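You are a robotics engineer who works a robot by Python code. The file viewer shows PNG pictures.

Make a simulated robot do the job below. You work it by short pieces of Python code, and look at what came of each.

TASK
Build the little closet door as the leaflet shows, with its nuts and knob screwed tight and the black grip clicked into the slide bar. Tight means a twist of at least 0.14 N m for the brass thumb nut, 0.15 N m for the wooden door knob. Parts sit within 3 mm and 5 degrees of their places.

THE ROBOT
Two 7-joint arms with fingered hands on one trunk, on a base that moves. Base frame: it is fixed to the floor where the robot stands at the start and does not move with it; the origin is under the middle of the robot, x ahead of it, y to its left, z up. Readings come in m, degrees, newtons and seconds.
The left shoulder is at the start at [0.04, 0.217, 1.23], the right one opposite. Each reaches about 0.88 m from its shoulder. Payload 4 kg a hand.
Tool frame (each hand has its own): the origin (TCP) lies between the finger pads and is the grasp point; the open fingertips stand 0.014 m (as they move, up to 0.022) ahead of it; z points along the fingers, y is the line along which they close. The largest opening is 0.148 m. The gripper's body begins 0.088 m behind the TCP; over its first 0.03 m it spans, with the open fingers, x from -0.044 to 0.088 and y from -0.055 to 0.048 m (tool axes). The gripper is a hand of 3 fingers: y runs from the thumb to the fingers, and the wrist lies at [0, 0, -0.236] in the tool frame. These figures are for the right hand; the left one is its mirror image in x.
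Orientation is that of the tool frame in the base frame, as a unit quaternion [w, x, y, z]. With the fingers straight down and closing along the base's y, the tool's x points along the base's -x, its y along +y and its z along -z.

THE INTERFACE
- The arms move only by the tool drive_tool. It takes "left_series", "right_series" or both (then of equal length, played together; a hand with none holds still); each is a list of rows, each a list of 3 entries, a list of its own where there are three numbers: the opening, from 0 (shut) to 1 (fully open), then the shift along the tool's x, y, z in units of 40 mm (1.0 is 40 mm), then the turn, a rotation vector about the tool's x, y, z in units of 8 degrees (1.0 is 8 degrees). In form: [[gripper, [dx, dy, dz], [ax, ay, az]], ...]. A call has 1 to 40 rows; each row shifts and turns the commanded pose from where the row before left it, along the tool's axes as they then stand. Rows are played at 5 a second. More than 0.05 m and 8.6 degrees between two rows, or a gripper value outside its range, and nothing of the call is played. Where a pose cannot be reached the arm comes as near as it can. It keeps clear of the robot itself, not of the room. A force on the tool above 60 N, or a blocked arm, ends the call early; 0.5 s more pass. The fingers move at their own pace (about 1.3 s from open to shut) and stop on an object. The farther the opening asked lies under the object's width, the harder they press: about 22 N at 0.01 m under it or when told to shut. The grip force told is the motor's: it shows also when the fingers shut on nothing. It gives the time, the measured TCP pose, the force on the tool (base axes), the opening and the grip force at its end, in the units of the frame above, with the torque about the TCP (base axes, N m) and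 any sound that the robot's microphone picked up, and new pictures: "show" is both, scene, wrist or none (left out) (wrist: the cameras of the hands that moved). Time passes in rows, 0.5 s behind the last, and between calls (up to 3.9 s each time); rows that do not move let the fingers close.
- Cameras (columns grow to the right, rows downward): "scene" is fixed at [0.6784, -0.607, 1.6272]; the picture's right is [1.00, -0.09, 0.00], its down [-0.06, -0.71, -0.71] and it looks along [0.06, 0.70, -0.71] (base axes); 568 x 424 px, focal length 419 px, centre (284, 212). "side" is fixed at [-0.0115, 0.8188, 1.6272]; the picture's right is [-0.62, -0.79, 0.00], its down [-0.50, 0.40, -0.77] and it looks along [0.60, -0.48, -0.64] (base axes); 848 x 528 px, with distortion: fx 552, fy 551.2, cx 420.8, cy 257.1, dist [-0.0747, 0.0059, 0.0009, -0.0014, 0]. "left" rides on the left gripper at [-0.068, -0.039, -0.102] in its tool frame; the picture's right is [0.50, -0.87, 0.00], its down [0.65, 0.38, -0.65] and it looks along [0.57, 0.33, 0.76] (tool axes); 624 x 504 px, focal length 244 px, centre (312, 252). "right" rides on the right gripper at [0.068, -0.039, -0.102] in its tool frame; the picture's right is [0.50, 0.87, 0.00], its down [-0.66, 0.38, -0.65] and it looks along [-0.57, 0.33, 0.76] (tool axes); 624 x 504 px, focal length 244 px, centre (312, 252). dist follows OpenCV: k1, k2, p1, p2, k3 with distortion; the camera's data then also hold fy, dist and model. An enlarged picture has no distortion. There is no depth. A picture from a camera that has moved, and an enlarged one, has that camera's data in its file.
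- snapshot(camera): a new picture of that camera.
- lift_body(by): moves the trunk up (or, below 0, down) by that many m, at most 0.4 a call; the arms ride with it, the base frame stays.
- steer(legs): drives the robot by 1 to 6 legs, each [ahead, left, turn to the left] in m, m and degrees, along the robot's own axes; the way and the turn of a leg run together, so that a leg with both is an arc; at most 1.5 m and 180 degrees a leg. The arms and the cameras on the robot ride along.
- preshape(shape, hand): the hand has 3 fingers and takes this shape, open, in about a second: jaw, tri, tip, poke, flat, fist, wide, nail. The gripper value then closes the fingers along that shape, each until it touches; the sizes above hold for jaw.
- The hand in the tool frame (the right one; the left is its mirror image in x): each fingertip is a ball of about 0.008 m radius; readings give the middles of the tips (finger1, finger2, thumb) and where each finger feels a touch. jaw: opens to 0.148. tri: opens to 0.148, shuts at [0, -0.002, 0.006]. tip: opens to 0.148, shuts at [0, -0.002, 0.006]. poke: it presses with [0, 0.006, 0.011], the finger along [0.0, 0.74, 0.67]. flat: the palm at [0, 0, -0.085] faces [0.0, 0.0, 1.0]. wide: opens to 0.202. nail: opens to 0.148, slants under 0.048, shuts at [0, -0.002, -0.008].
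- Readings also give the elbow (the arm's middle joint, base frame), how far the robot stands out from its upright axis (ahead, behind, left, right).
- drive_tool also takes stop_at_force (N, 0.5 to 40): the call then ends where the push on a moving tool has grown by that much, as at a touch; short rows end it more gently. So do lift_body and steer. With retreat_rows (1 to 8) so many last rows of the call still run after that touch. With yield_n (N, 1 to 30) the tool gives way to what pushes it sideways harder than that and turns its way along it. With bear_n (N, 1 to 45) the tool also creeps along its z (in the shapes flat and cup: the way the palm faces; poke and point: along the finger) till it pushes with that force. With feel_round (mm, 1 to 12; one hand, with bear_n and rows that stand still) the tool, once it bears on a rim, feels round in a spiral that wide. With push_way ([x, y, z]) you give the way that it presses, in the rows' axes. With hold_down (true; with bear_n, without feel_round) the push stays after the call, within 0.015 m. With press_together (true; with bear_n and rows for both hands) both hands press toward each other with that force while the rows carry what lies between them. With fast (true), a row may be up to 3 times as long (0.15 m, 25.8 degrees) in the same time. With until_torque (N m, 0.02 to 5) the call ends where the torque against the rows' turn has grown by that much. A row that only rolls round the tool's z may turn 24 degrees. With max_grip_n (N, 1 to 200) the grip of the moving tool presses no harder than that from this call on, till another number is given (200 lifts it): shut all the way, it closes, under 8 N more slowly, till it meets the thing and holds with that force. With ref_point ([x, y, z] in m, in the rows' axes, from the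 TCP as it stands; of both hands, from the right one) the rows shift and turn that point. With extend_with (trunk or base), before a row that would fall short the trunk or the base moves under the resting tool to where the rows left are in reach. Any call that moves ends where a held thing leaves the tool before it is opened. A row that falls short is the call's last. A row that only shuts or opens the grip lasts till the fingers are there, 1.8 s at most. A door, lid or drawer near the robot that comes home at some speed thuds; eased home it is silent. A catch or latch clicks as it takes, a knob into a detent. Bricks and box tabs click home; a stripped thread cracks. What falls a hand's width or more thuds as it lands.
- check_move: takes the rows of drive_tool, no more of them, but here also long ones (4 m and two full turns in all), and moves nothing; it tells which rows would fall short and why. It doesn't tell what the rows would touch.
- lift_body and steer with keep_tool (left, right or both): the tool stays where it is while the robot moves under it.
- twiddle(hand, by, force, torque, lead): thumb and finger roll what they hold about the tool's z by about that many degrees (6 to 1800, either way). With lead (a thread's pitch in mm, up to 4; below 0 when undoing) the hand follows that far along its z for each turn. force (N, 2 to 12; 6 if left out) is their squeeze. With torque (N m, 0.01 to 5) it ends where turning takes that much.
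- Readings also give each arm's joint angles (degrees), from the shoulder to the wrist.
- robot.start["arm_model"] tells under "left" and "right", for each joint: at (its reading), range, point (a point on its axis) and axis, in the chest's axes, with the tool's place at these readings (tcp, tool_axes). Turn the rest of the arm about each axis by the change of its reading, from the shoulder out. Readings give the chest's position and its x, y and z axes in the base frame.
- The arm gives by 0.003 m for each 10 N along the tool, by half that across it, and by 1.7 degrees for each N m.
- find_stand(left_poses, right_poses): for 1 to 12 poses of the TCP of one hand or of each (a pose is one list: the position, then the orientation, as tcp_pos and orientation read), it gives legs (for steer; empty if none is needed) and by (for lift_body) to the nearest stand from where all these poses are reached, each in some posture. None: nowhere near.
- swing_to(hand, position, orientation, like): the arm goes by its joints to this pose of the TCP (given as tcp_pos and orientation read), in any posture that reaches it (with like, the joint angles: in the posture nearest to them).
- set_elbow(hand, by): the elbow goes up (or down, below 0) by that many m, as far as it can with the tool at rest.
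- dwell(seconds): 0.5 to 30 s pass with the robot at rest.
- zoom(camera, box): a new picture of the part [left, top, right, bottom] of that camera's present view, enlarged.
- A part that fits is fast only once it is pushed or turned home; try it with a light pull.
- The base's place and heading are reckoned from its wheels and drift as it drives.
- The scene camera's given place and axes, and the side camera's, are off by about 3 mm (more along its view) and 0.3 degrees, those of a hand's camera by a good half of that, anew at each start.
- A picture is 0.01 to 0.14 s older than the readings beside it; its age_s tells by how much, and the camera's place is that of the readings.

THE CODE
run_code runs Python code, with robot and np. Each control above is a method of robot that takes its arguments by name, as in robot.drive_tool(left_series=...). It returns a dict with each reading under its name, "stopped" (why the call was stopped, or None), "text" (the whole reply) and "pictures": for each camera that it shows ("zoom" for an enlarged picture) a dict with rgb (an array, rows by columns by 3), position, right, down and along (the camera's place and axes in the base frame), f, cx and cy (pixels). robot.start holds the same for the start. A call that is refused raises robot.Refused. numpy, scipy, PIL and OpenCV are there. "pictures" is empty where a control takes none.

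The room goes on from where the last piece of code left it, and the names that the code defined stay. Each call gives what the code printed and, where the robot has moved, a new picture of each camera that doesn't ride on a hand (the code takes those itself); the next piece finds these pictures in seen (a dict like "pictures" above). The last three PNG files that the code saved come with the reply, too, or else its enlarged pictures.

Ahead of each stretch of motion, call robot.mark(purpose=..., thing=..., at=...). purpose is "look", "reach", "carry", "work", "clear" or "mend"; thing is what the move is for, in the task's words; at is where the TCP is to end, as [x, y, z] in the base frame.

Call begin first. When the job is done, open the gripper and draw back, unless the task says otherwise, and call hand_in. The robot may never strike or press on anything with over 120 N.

Request:
begin()

```text
The code runs in /workdir/runs/start0.
time: 0.0
left_tcp_pos: [0.5011, 0.338, 1.0708]
left_orientation: [-0.001, 0.0, 1.0, -0.001]
left_ft_force: [0.9, 0.6, 0.0]
left_torque: [-0.02, 0.0, 0.03]
left_finger_gap: 0.1478
left_grasp_force: 0.1
left_shape: jaw
left_fingertips: [[-0.0704, 0.0413, 0.0062], [0.0704, 0.0408, 0.0066], [0.0, -0.0825, 0.0055]]
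left_joint angles: [94.1, 54.8, -81.0, 96.7, -131.6, 127.3, -92.8]
left_elbow: [0.2717, 0.4942, 1.2525]
right_tcp_pos: [0.4426, -0.0964, 1.1033]
right_orientation: [-0.001, 0.001, 1.0, -0.001]
right_ft_force: [0.0, 0.4, -0.2]
right_torque: [0.01, -0.02, 0.05]
right_finger_gap: 0.1477
right_grasp_force: 0.1
right_shape: jaw
right_fingertips: [[0.0708, 0.0405, 0.0063], [-0.0714, 0.041, 0.0056], [0.0009, -0.0819, 0.0055]]
right_joint angles: [100.5, 28.5, -82.7, 108.9, -119.3, 121.8, 130.1]
right_elbow: [0.3686, -0.3642, 1.2944]
trunk travel left (down, up): [-0.4, 0.106]
robot x, y, heading: [-0.0007, 0.003, 0.1]
stands out: [0.595, 0.276, 0.571, 0.427]
chest position: [0.0068, 0.0011, 1.2281]
chest axes: [[1.0, 0.0, -0.0046], [0.0, 1.0, -0.001], [0.0046, 0.001, 1.0]]
at 0 s; pictures: scene, side
```

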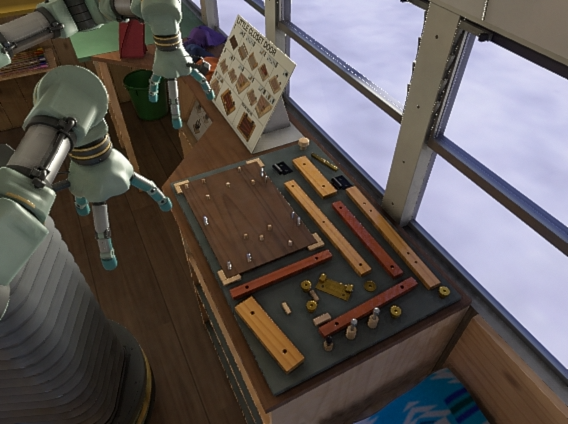

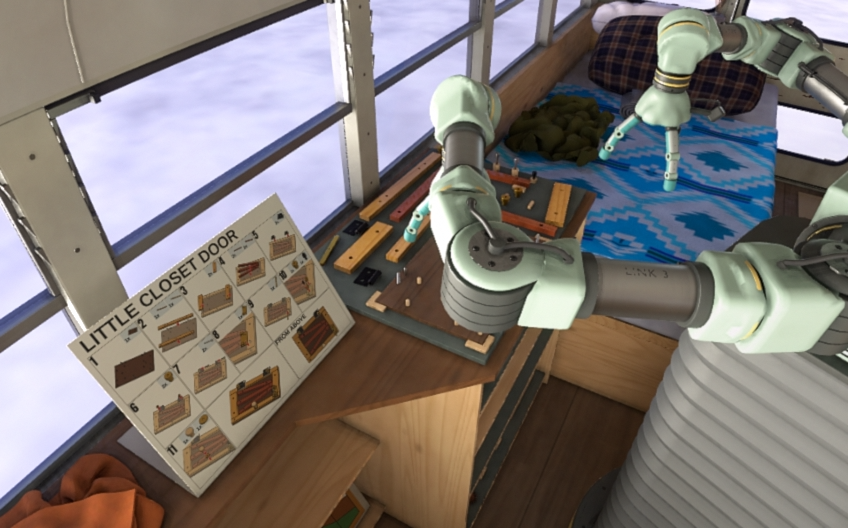

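```python
from PIL import Image
import cv2
def save(p,name,scale=1):
    im=Image.fromarray(p['rgb'])
    if scale!=1: im=im.resize((int(im.width*scale),int(im.height*scale)),Image.LANCZOS)
    im.save(name)
r=robot.zoom(camera='side',box=[60,185,365,500]); p=r['pictures']['zoom']; print(p['rgb'].shape, r['text']); save(p,'a.png')
print({k:v for k,v in p.items() if k!='rgb'})
print(robot.start.keys())
print(robot.start['arm_model'])
```

```text
(527, 848, 3) 1.60 times; it has an f, cx and cy of its own
{'position': array([-0.0115,  0.8188,  1.6272]), 'right': array([-0.6194, -0.7851,  0.    ]), 'down': array([-0.5014,  0.3955, -0.7695]), 'along': array([ 0.6042, -0.4766, -0.6386]), 'f': 882.9, 'cx': 750.3, 'cy': 119.7, 'age_s': 0.048}
dict_keys(['stopped', 'text', 'time', 'left_tcp_pos', 'left_orientation', 'left_ft_force', 'left_torque', 'left_finger_gap', 'left_grasp_force', 'left_shape', 'left_fingertips', 'left_joint angles', 'left_elbow', 'right_tcp_pos', 'right_orientation', 'right_ft_force', 'right_torque', 'right_finger_gap', 'right_grasp_force', 'right_shape', 'right_fingertips', 'right_joint angles', 'right_elbow', 'trunk travel left (down, up)', 'robot x, y, heading', 'stands out', 'chest position', 'chest axes', 'pictures', 'arm_model'])
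{'left': {'at': [94.11, 54.82, -81.03, 96.7, -131.58, 127.31, -92.83], 'range': [[-66.0, 170.0], [-23.0, 147.0], [-147.0, 147.0], [2.0, 144.0], [-164.0, 164.0], [-164.0, 164.0], [-172.0, 172.0]], 'point': [[0.0343, 0.1452, 0.0011], [0.0343, 0.2154, 0.0012], [0.0973, 0.3049, 0.0061], [0.268, 0.4968, 0.024], [0.352, 0.4604, 0.0448], [0.4881, 0.3356, 0.0844], [0.4886, 0.3357, 0.0294]], 'axis': [[0.0, -1.0, -0.001], [-0.0763, -0.0009, 0.9971], [-0.5745, -0.8173, -0.0447], [0.2024, -0.0889, -0.9753], [-0.7207, 0.6608, -0.2098], [-0.0472, 0.8644, 0.5006], [-0.0084, -0.001, 1.0]], 'slides': [False, False, False, False, False, False, False], 'tcp': [0.4901, 0.3359, -0.1513], 'tool_axes': [[-1.0, -0.0003, -0.0084], [-0.0003, 1.0, 0.001], [0.0084, 0.001, -1.0]]}, 'right': {'at': [100.46, 28.48, -82.74, 108.91, -119.31, 121.84, 130.09], 'range': [[-66.0, 170.0], [-23.0, 147.0], [-147.0, 147.0], [2.0, 144.0], [-164.0, 164.0], [-164.0, 164.0], [-172.0, 172.0]], 'point': [[0.0343, -0.1476, 0.0008], [0.0343, -0.2177, 0.0008], [0.129, -0.27, 0.0187], [0.363, -0.3658, 0.0668], [0.4041, -0.2838, 0.0867], [0.4301, -0.0988, 0.1148], [0.4305, -0.0987, 0.0598]], 'axis': [[0.0, -1.0, -0.001], [0.1862, 0.0009, -0.9825], [0.8636, -0.477, 0.1632], [-0.2439, -0.112, 0.9633], [0.1376, 0.9793, 0.1487], [-0.5527, 0.6648, -0.5026], [0.0073, 0.0024, -1.0]], 'slides': [False, False, False, False, False, False, False], 'tcp': [0.4318, -0.0983, -0.1209], 'tool_axes': [[-1.0, 0.002, -0.0073], [0.002, 1.0, 0.0024], [0.0073, 0.0024, -1.0]]}}
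at 0 s; pictures: a.png
```

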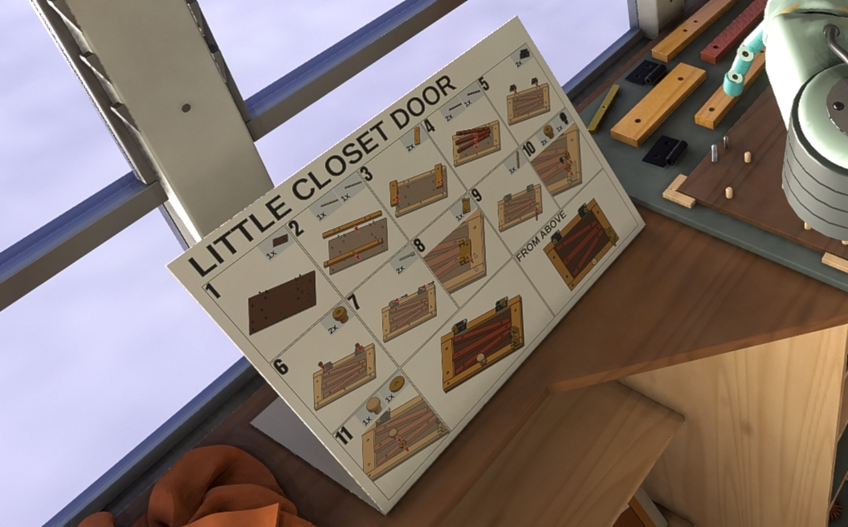

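```python
def camproj(c,P):
    P=np.atleast_2d(P)-c['position']
    x=P@c['right']; y=P@c['down']; z=P@c['along']
    return np.stack([c['cx']+c['f']*x/z, c['cy']+c['f']*y/z],-1)
def ray(c,u,v):
    d=np.array(c['along'])+np.array(c['right'])*(u-c['cx'])/c['f']+np.array(c['down'])*(v-c['cy'])/c['f']
    return d/np.linalg.norm(d)
def hit(c,u,v,z):
    d=ray(c,u,v); t=(z-c['position'][2])/d[2]; return c['position']+t*d
z0=p
# mosaic
tiles=[]
for y in range(180,500,70):
    for x in range(55,370,110):
        r=robot.zoom(camera='side',box=[x,y,x+141,y+88]); tiles.append(r['pictures']['zoom'])
print(len(tiles), tiles[0]['f'])
corn=np.array([[167,266],[518,15],[645,224],[387,514]],float)
# normalised coords
N=(corn-[z0['cx'],z0['cy']])/z0['f']
W,H=2000,1600
Hm=cv2.getPerspectiveTransform(np.float32([[0,0],[W,0],[W,H],[0,H]]),np.float32(N))
out=np.zeros((H,W,3),np.float32); wt=np.zeros((H,W,1),np.float32)
for t in tiles:
    K=np.array([[t['f'],0,t['cx']],[0,t['f'],t['cy']],[0,0,1]])
    M=K@Hm
    w=cv2.warpPerspective(t['rgb'].astype(np.float32),M,(W,H),flags=cv2.INTER_CUBIC|cv2.WARP_INVERSE_MAP)
    m=np.zeros(t['rgb'].shape[:2],np.float32); m[4:-4,4:-4]=1
    m=cv2.warpPerspective(m,M,(W,H),flags=cv2.INTER_NEAREST|cv2.WARP_INVERSE_MAP)[...,None]
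    out+=w*m; wt+=m
leaf=np.clip(out/np.maximum(wt,1)*1.35,0,255).astype(np.uint8)
Image.fromarray(leaf).save('leaf.png')
```

```text
Traceback (most recent call last):
  File "code2", line 16, in <module>
    r=robot.zoom(camera='side',box=[x,y,x+141,y+88]); tiles.append(r['pictures']['zoom'])
Refused: 548 is not a number from 0 to 528
at 0 s; pictures: 012_zoom.png, 013_zoom.png, 014_zoom.png
```

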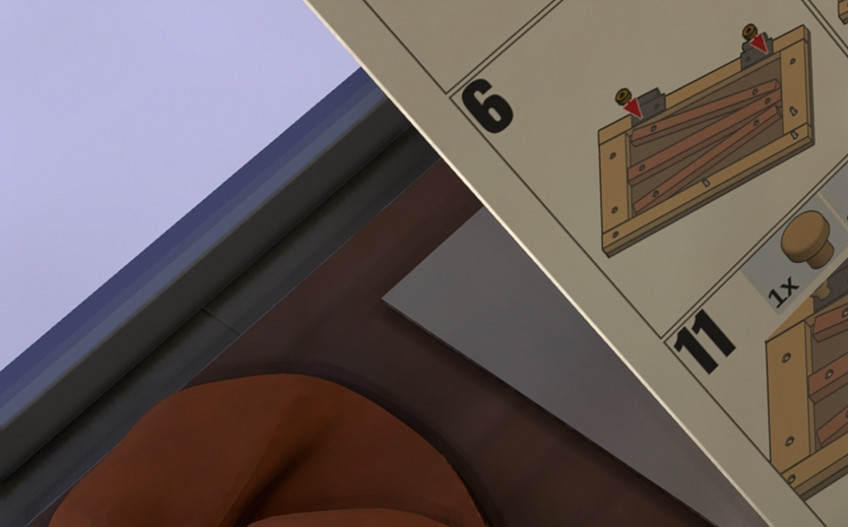

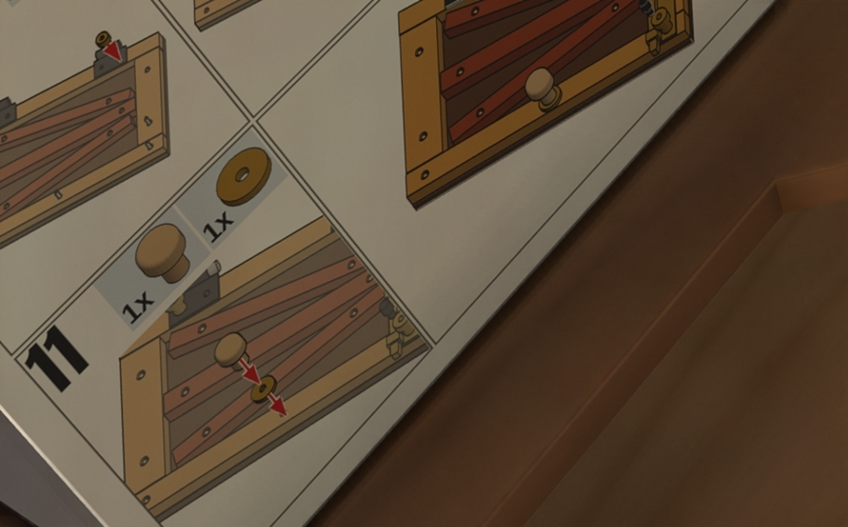

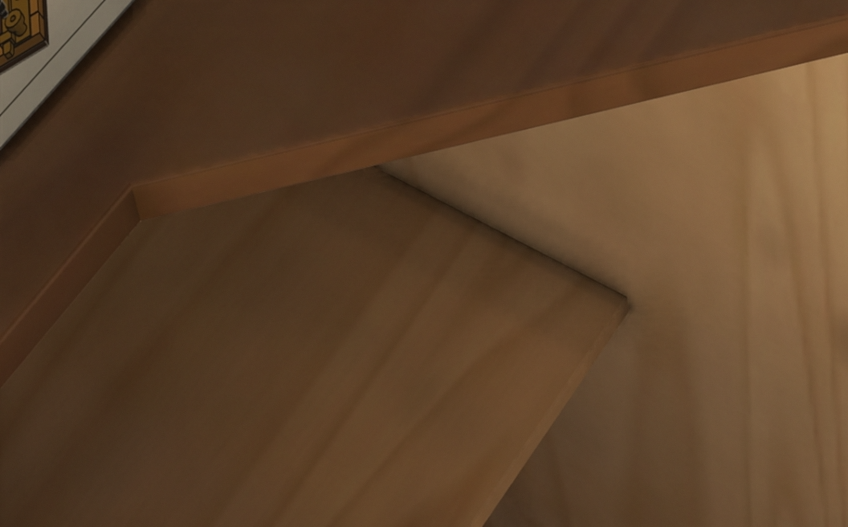

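```python
for x in (55,165):
    r=robot.zoom(camera='side',box=[x,439,x+141,527]); tiles.append(r['pictures']['zoom'])
corn=np.array([[167,266],[518,15],[645,224],[387,514]],float)
N=(corn-[z0['cx'],z0['cy']])/z0['f']
W,H=2200,1700
Hm=cv2.getPerspectiveTransform(np.float32([[0,0],[W,0],[W,H],[0,H]]),np.float32(N))
out=np.zeros((H,W,3),np.float32); wt=np.zeros((H,W,1),np.float32)
for t in tiles:
    K=np.array([[t['f'],0,t['cx']],[0,t['f'],t['cy']],[0,0,1]])
    M=K@Hm
    w=cv2.warpPerspective(t['rgb'].astype(np.float32),M,(W,H),flags=cv2.INTER_CUBIC|cv2.WARP_INVERSE_MAP)
    m=np.zeros(t['rgb'].shape[:2],np.float32); m[4:-4,4:-4]=1
    m=cv2.warpPerspective(m,M,(W,H),flags=cv2.INTER_NEAREST|cv2.WARP_INVERSE_MAP)[...,None]
    out+=w*m; wt+=m
leaf=np.clip(out/np.maximum(wt,1)*1.6,0,255).astype(np.uint8)
Image.fromarray(leaf).save('leaf.png')
```

```text
at 0 s; pictures: none, as the robot has not moved
```

View /workdir/runs/start0/leaf.png

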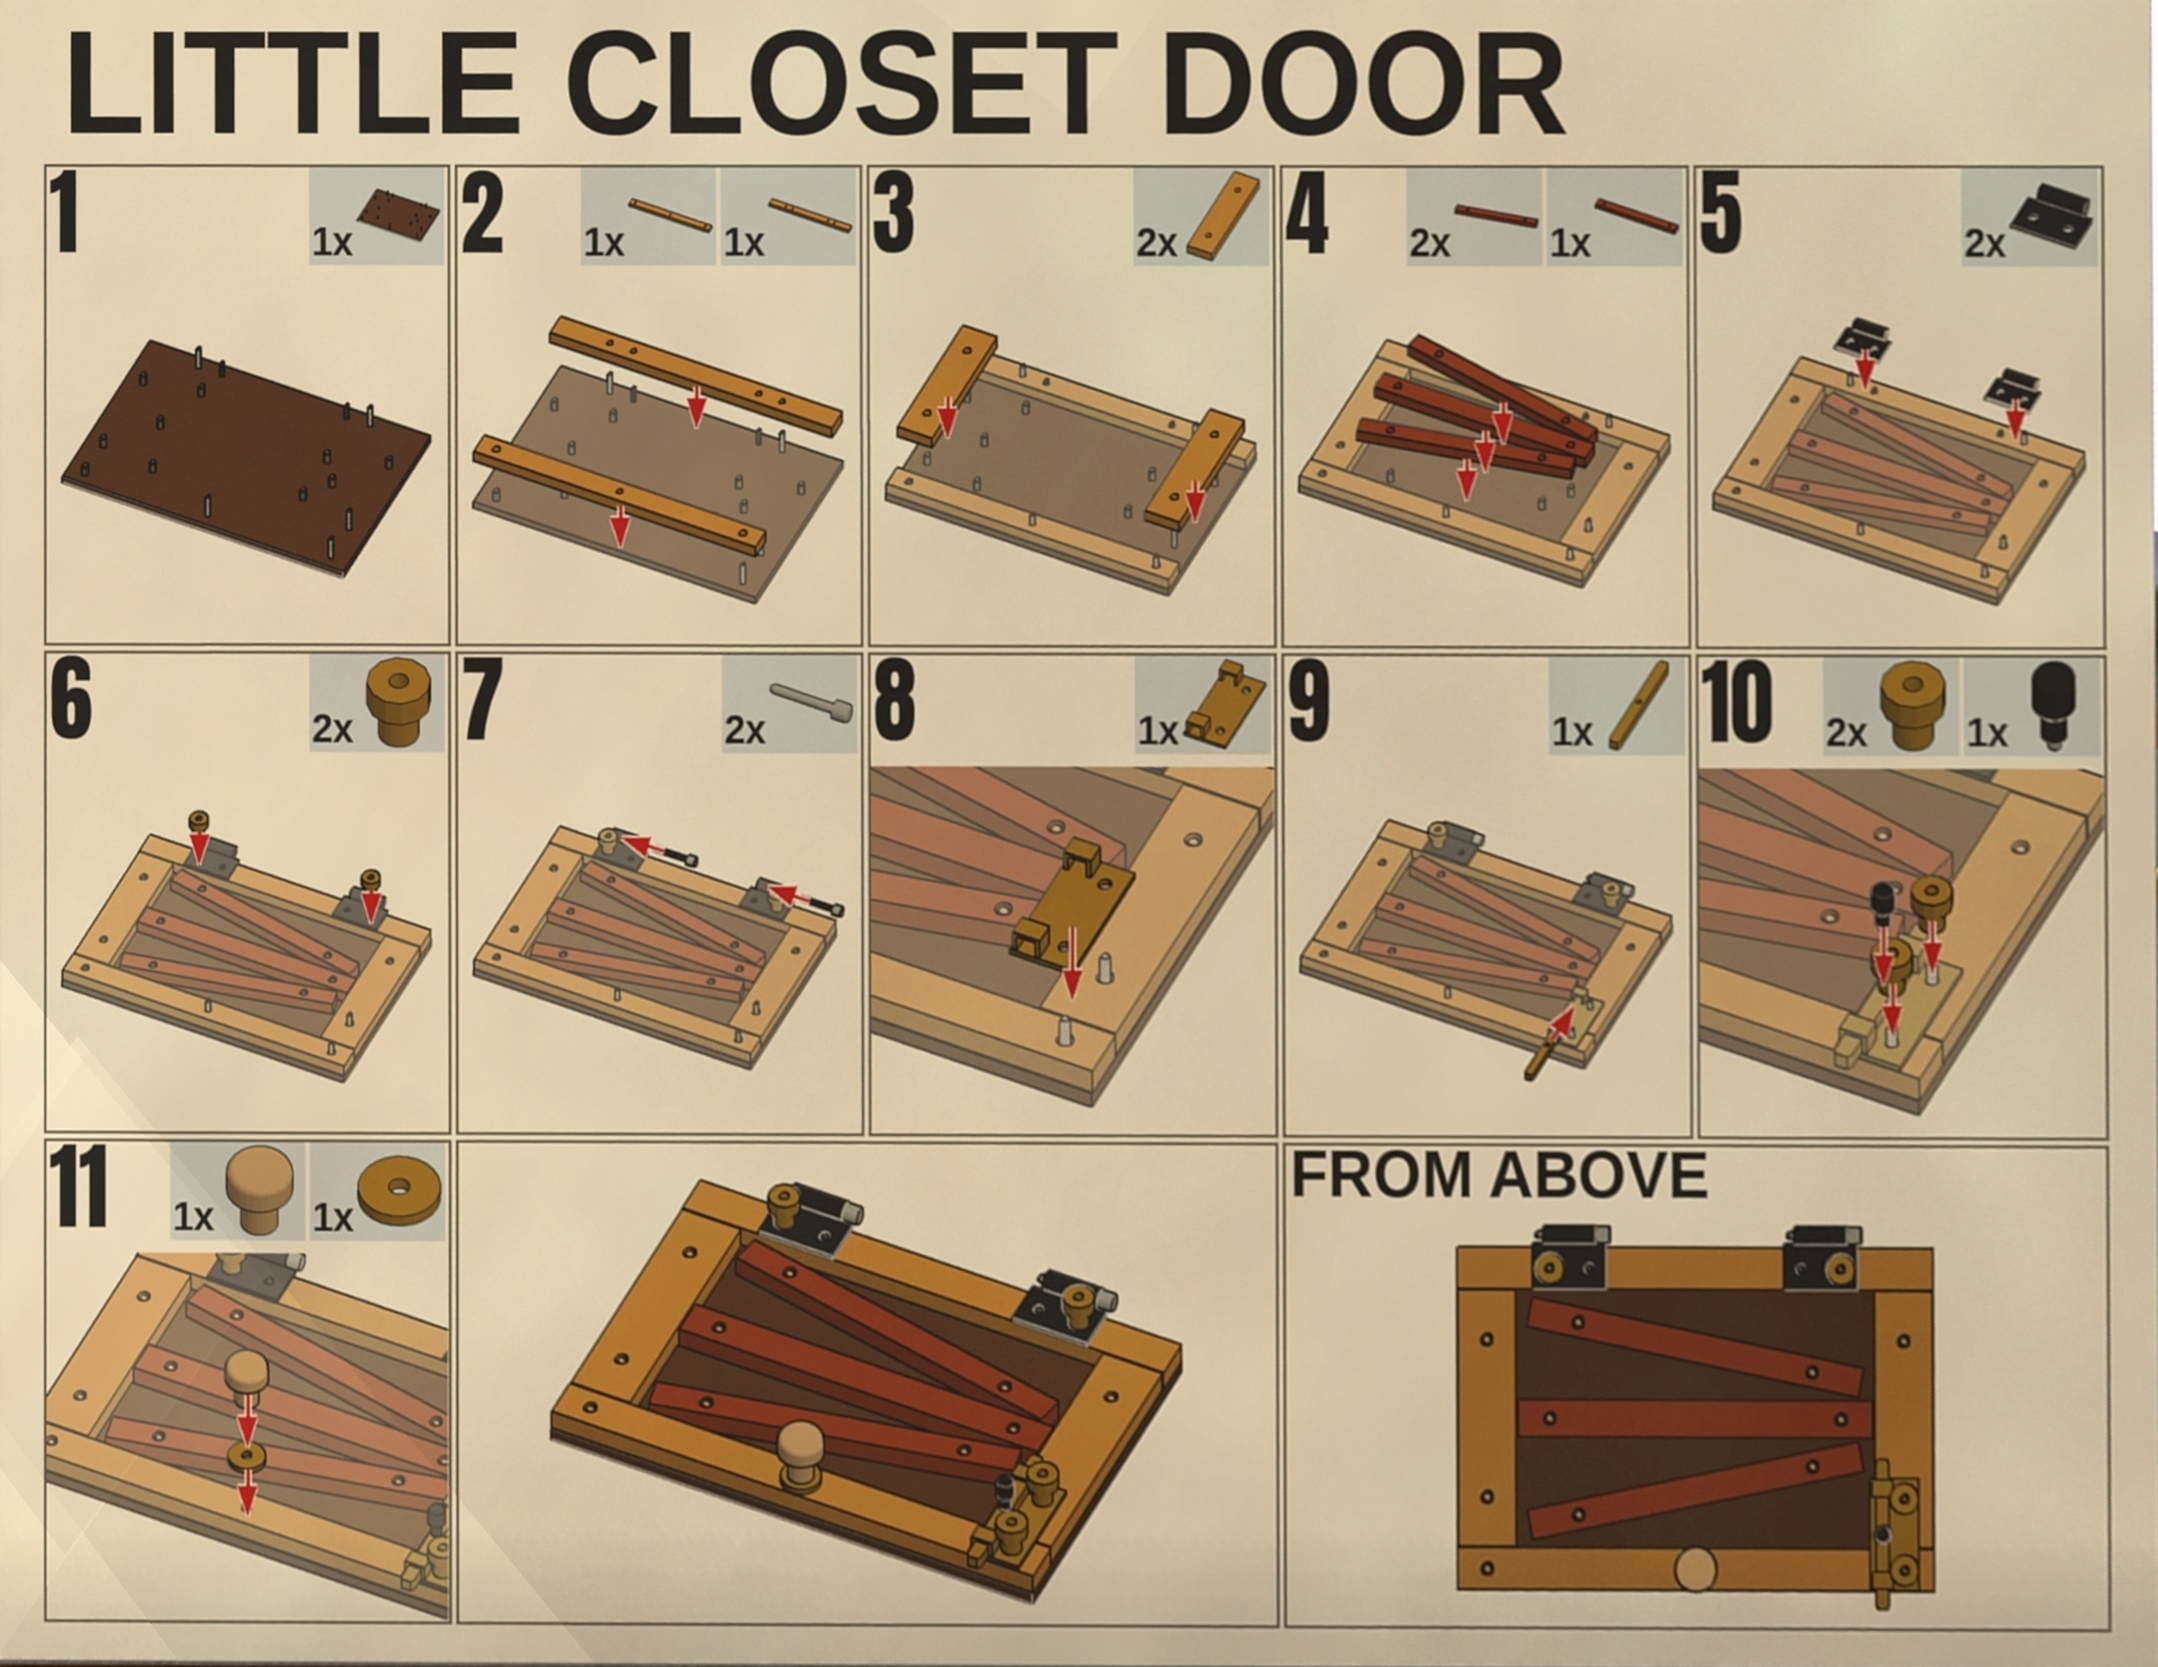

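```python
def mosaic(camera,box,tw,th,step=0.8,gain=1.0):
    # tiles at 6x, merged in one pinhole picture
    Wd,Hd={'scene':(568,424),'side':(848,528),'left':(624,504),'right':(624,504)}[camera]
    xs=list(np.arange(box[0],max(box[2]-tw,box[0])+tw*step-1e-6,tw*step)); ys=list(np.arange(box[1],max(box[3]-th,box[1])+th*step-1e-6,th*step))
    T=[]
    for y in ys:
        for x in xs:
            x=int(min(x,Wd-tw)); yy=int(min(y,Hd-th))
            T.append(robot.zoom(camera=camera,box=[x,yy,x+tw,yy+th])['pictures']['zoom'])
    f=T[0]['f']
    x0=min(-t['cx']/t['f'] for t in T); y0=min(-t['cy']/t['f'] for t in T)
    x1=max((t['rgb'].shape[1]-t['cx'])/t['f'] for t in T); y1=max((t['rgb'].shape[0]-t['cy'])/t['f'] for t in T)
    W=int((x1-x0)*f); H=int((y1-y0)*f); cx=-x0*f; cy=-y0*f
    out=np.zeros((H,W,3),np.float32); wt=np.zeros((H,W,1),np.float32)
    for t in T:
        s=t['f']/f
        M=np.array([[s,0,t['cx']-cx*s+0.5*s-0.5],[0,s,t['cy']-cy*s+0.5*s-0.5]])
        w=cv2.warpAffine(t['rgb'].astype(np.float32),M,(W,H),flags=cv2.INTER_CUBIC|cv2.WARP_INVERSE_MAP)
        m=np.zeros(t['rgb'].shape[:2],np.float32); m[3:-3,3:-3]=1
        m=cv2.warpAffine(m,M,(W,H),flags=cv2.INTER_NEAREST|cv2.WARP_INVERSE_MAP)[...,None]
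        out+=w*m; wt+=m
    c=dict(T[0]); c['rgb']=np.clip(out/np.maximum(wt,1)*gain,0,255).astype(np.uint8); c['f']=f; c['cx']=cx; c['cy']=cy
    return c
S0=mosaic('scene',[165,125,470,400],94,70,gain=1.4)
print(S0['rgb'].shape,S0['f'],S0['cx'],S0['cy'])
save(S0,'S0.png')
```

```text
(1777, 1927, 3) 2530.4 719.1 526.2
at 0 s; pictures: S0.png
```

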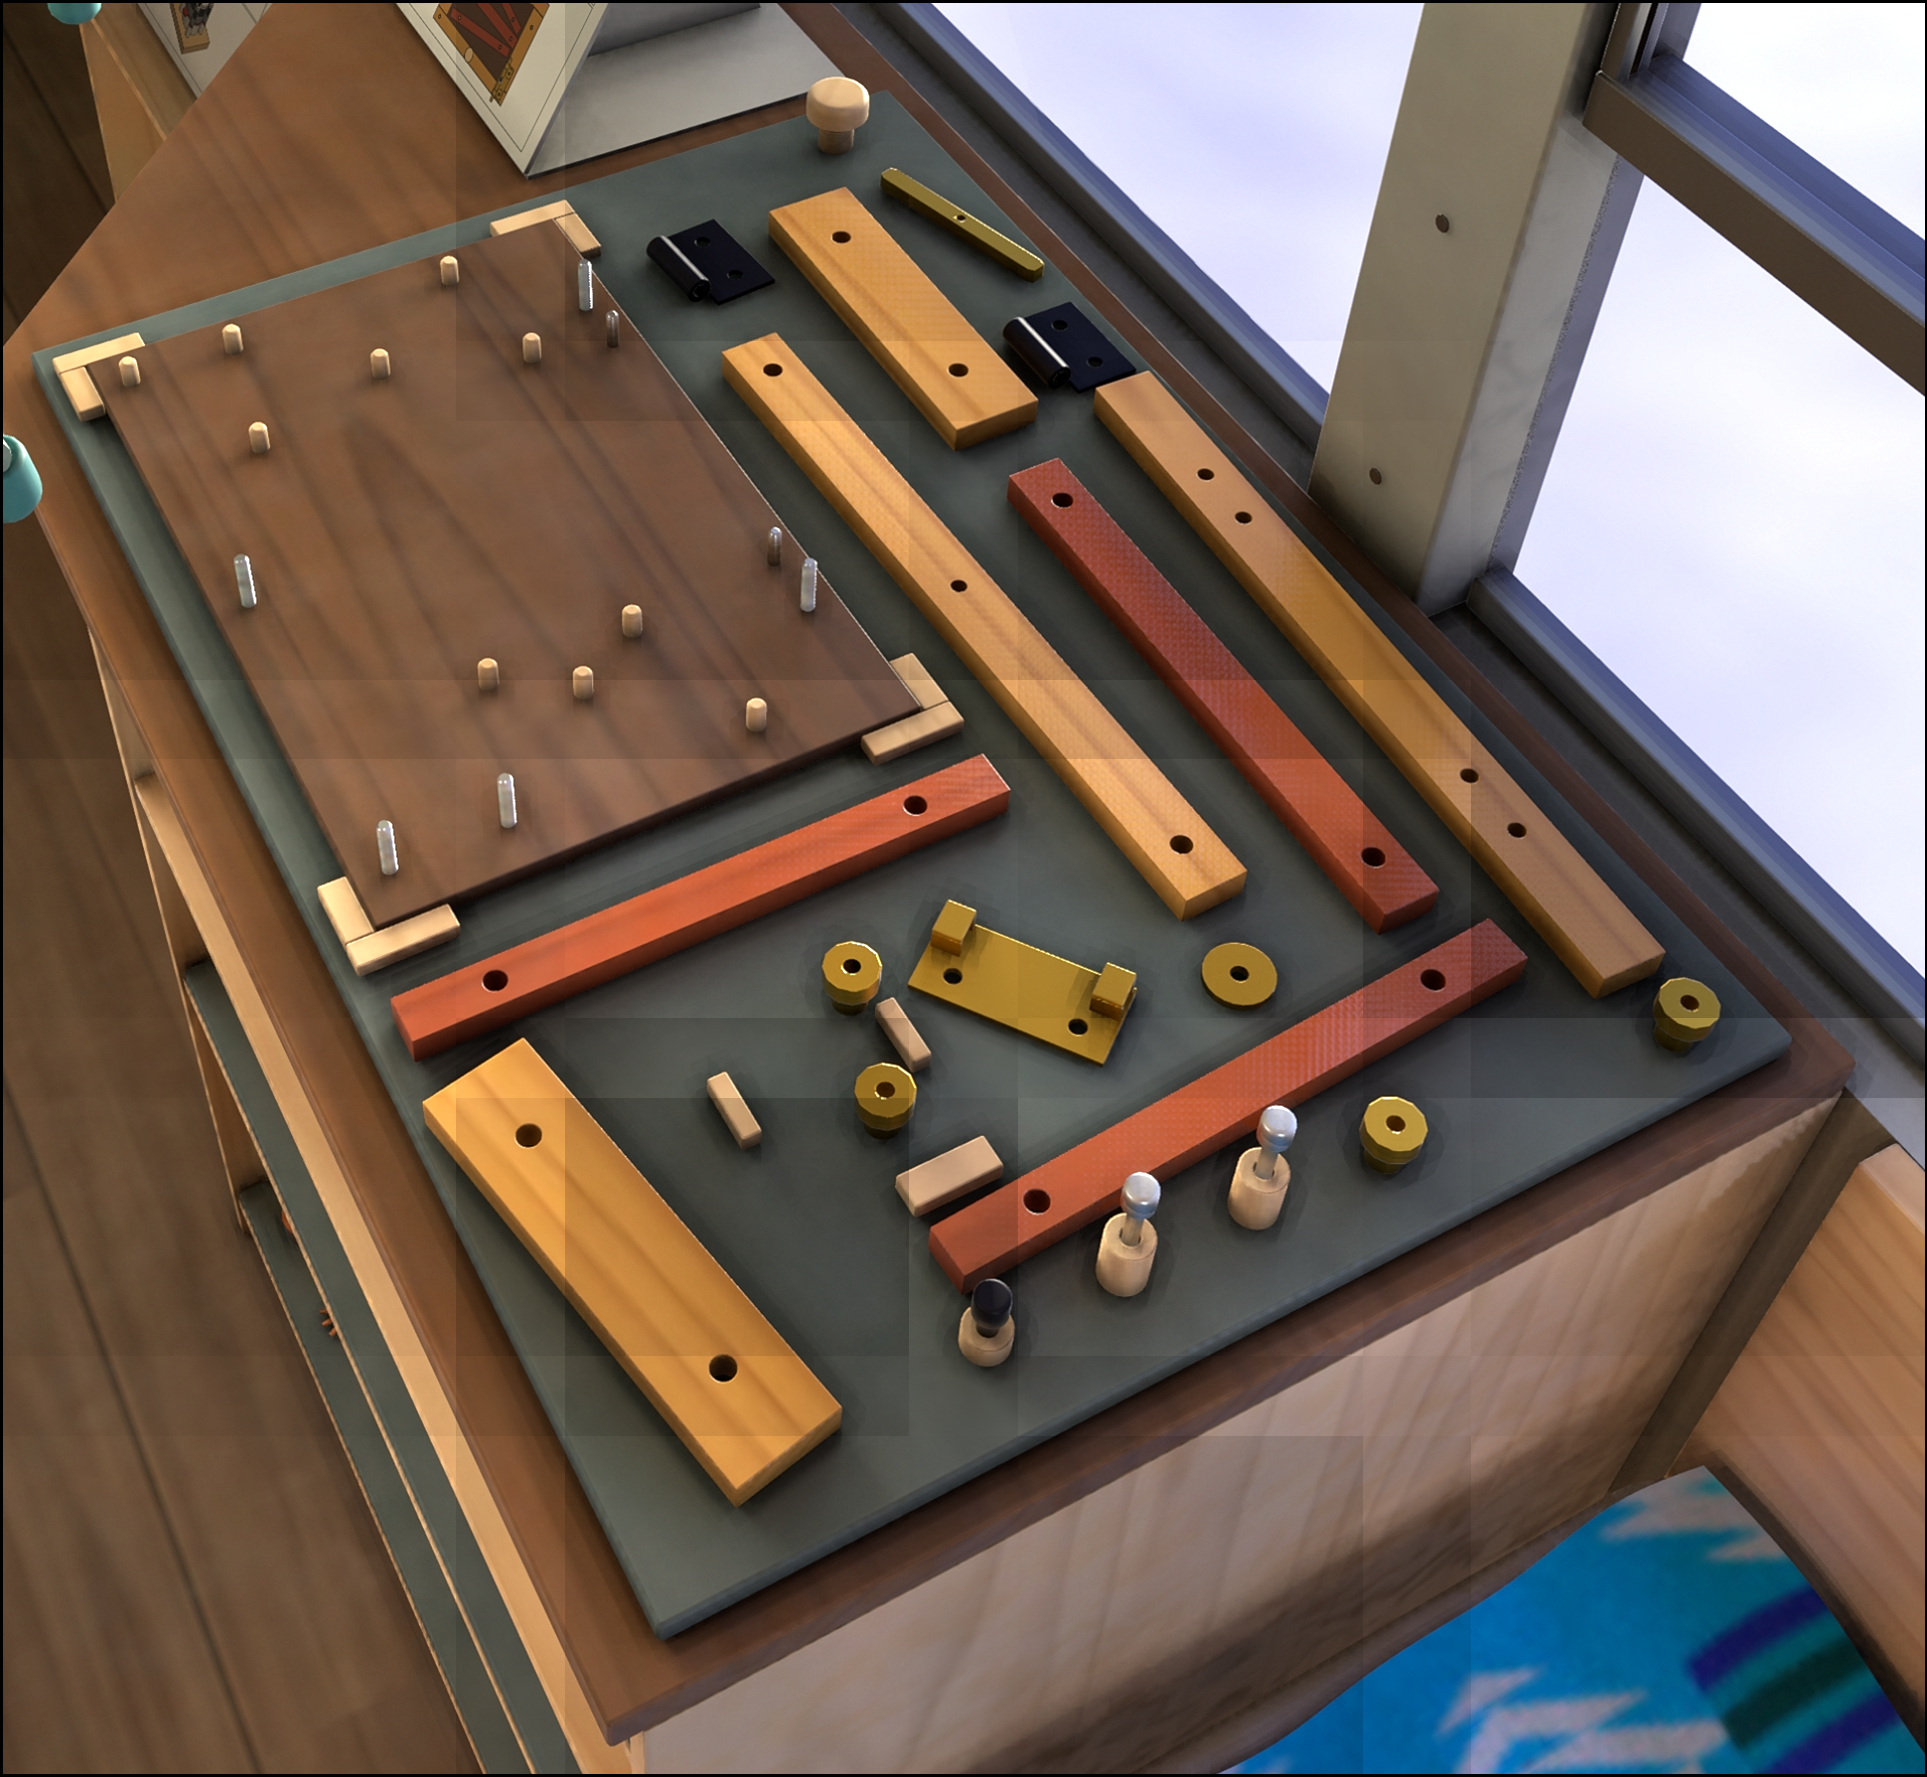

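View /workdir/runs/start0/S0.png

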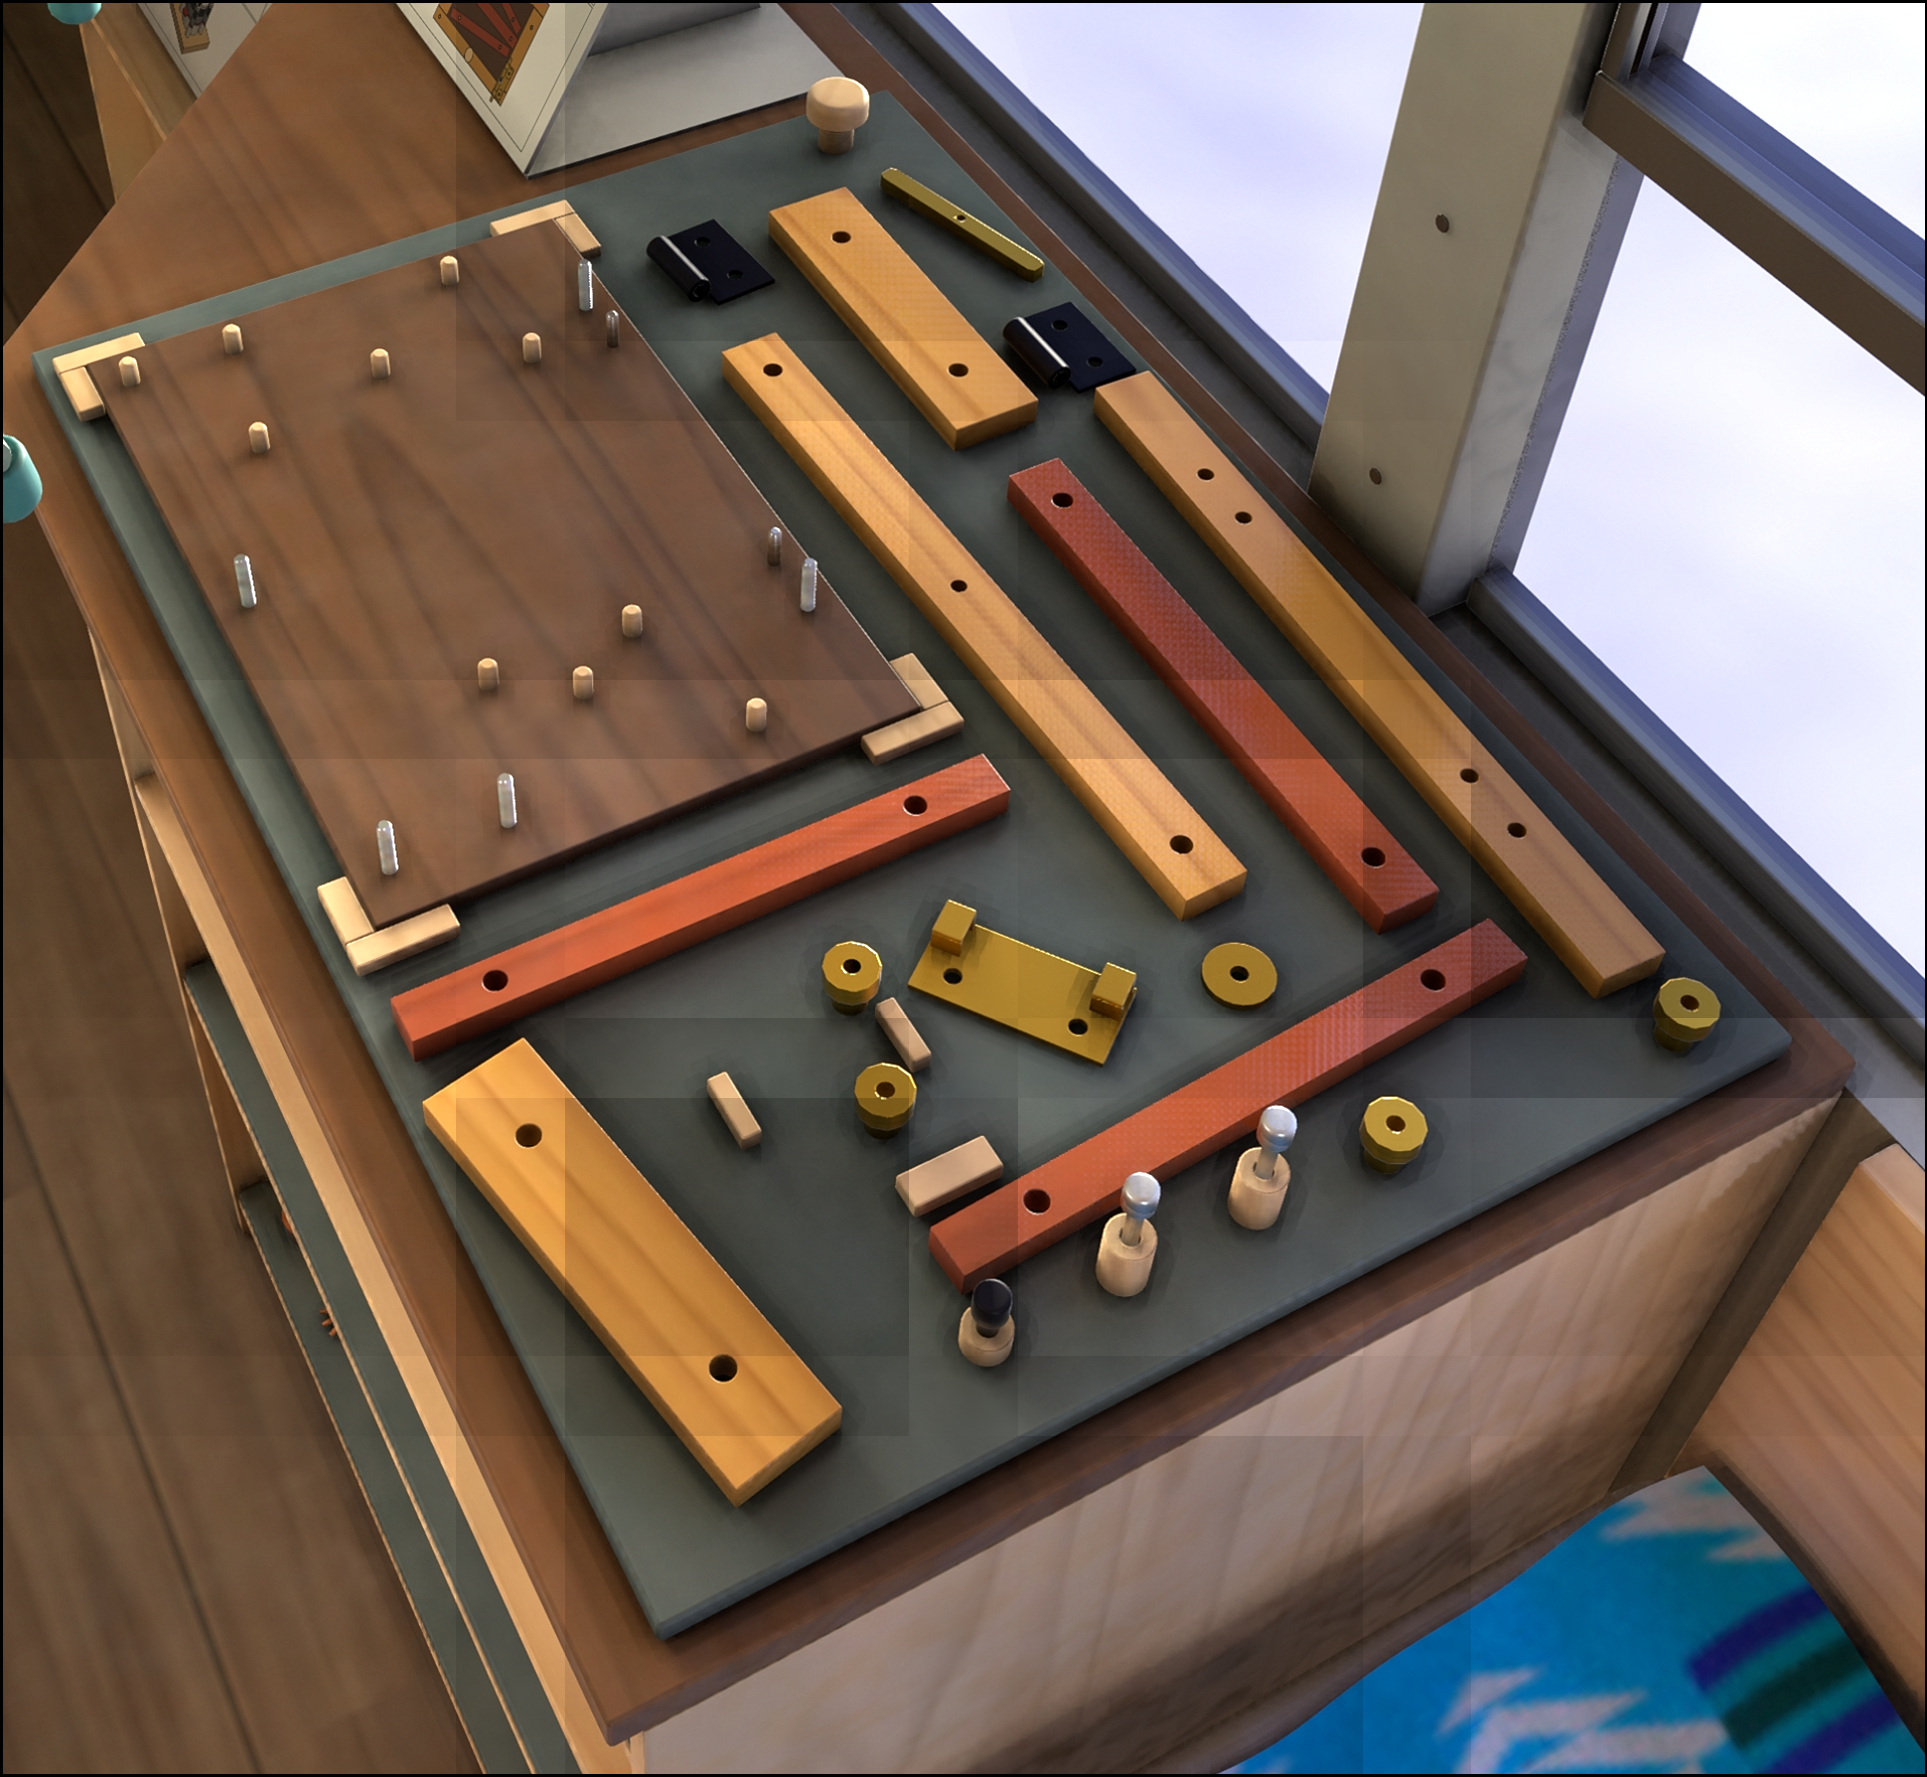

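```python
D0=mosaic('side',[315,140,600,370],141,88,gain=1.3)
print(D0['rgb'].shape,D0['f'],D0['cx'],D0['cy'])
save(D0,'D0.png')
L0=robot.snapshot(camera='left')['pictures']['left']; R0=robot.snapshot(camera='right')['pictures']['right']
Image.fromarray(np.hstack([L0['rgb'],R0['rgb']])).save('LR.png')
for c in (L0,R0,S0,D0): print({k:v for k,v in c.items() if k!='rgb'})
```

```text
(1820, 2228, 3) 3272.8 639.146943184273 712.5968743148862
{'position': array([0.568 , 0.2978, 1.1741]), 'right': array([-0.499 , -0.8667,  0.0029]), 'down': array([-0.6547,  0.3791,  0.6539]), 'along': array([-0.5678,  0.3244, -0.7566]), 'f': 244.1, 'cx': 312.0, 'cy': 252.0, 'age_s': 0.022}
{'position': array([ 0.3732, -0.135 ,  1.2056]), 'right': array([-0.497 ,  0.8677,  0.0019]), 'down': array([0.6573, 0.3751, 0.6536]), 'along': array([ 0.5664,  0.3261, -0.7568]), 'f': 244.1, 'cx': 312.0, 'cy': 252.0, 'age_s': 0.026}
{'position': array([ 0.6784, -0.607 ,  1.6272]), 'right': array([ 0.9963, -0.0864,  0.    ]), 'down': array([-0.0612, -0.7059, -0.7056]), 'along': array([ 0.061 ,  0.703 , -0.7086]), 'f': 2530.4, 'cx': 719.1, 'cy': 526.2, 'age_s': 0.041}
{'position': array([-0.0115,  0.8188,  1.6272]), 'right': array([-0.6194, -0.7851,  0.    ]), 'down': array([-0.5014,  0.3955, -0.7695]), 'along': array([ 0.6042, -0.4766, -0.6386]), 'f': 3272.8, 'cx': 639.146943184273, 'cy': 712.5968743148862, 'age_s': 0.048}
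at 0 s; pictures: LR.png
```

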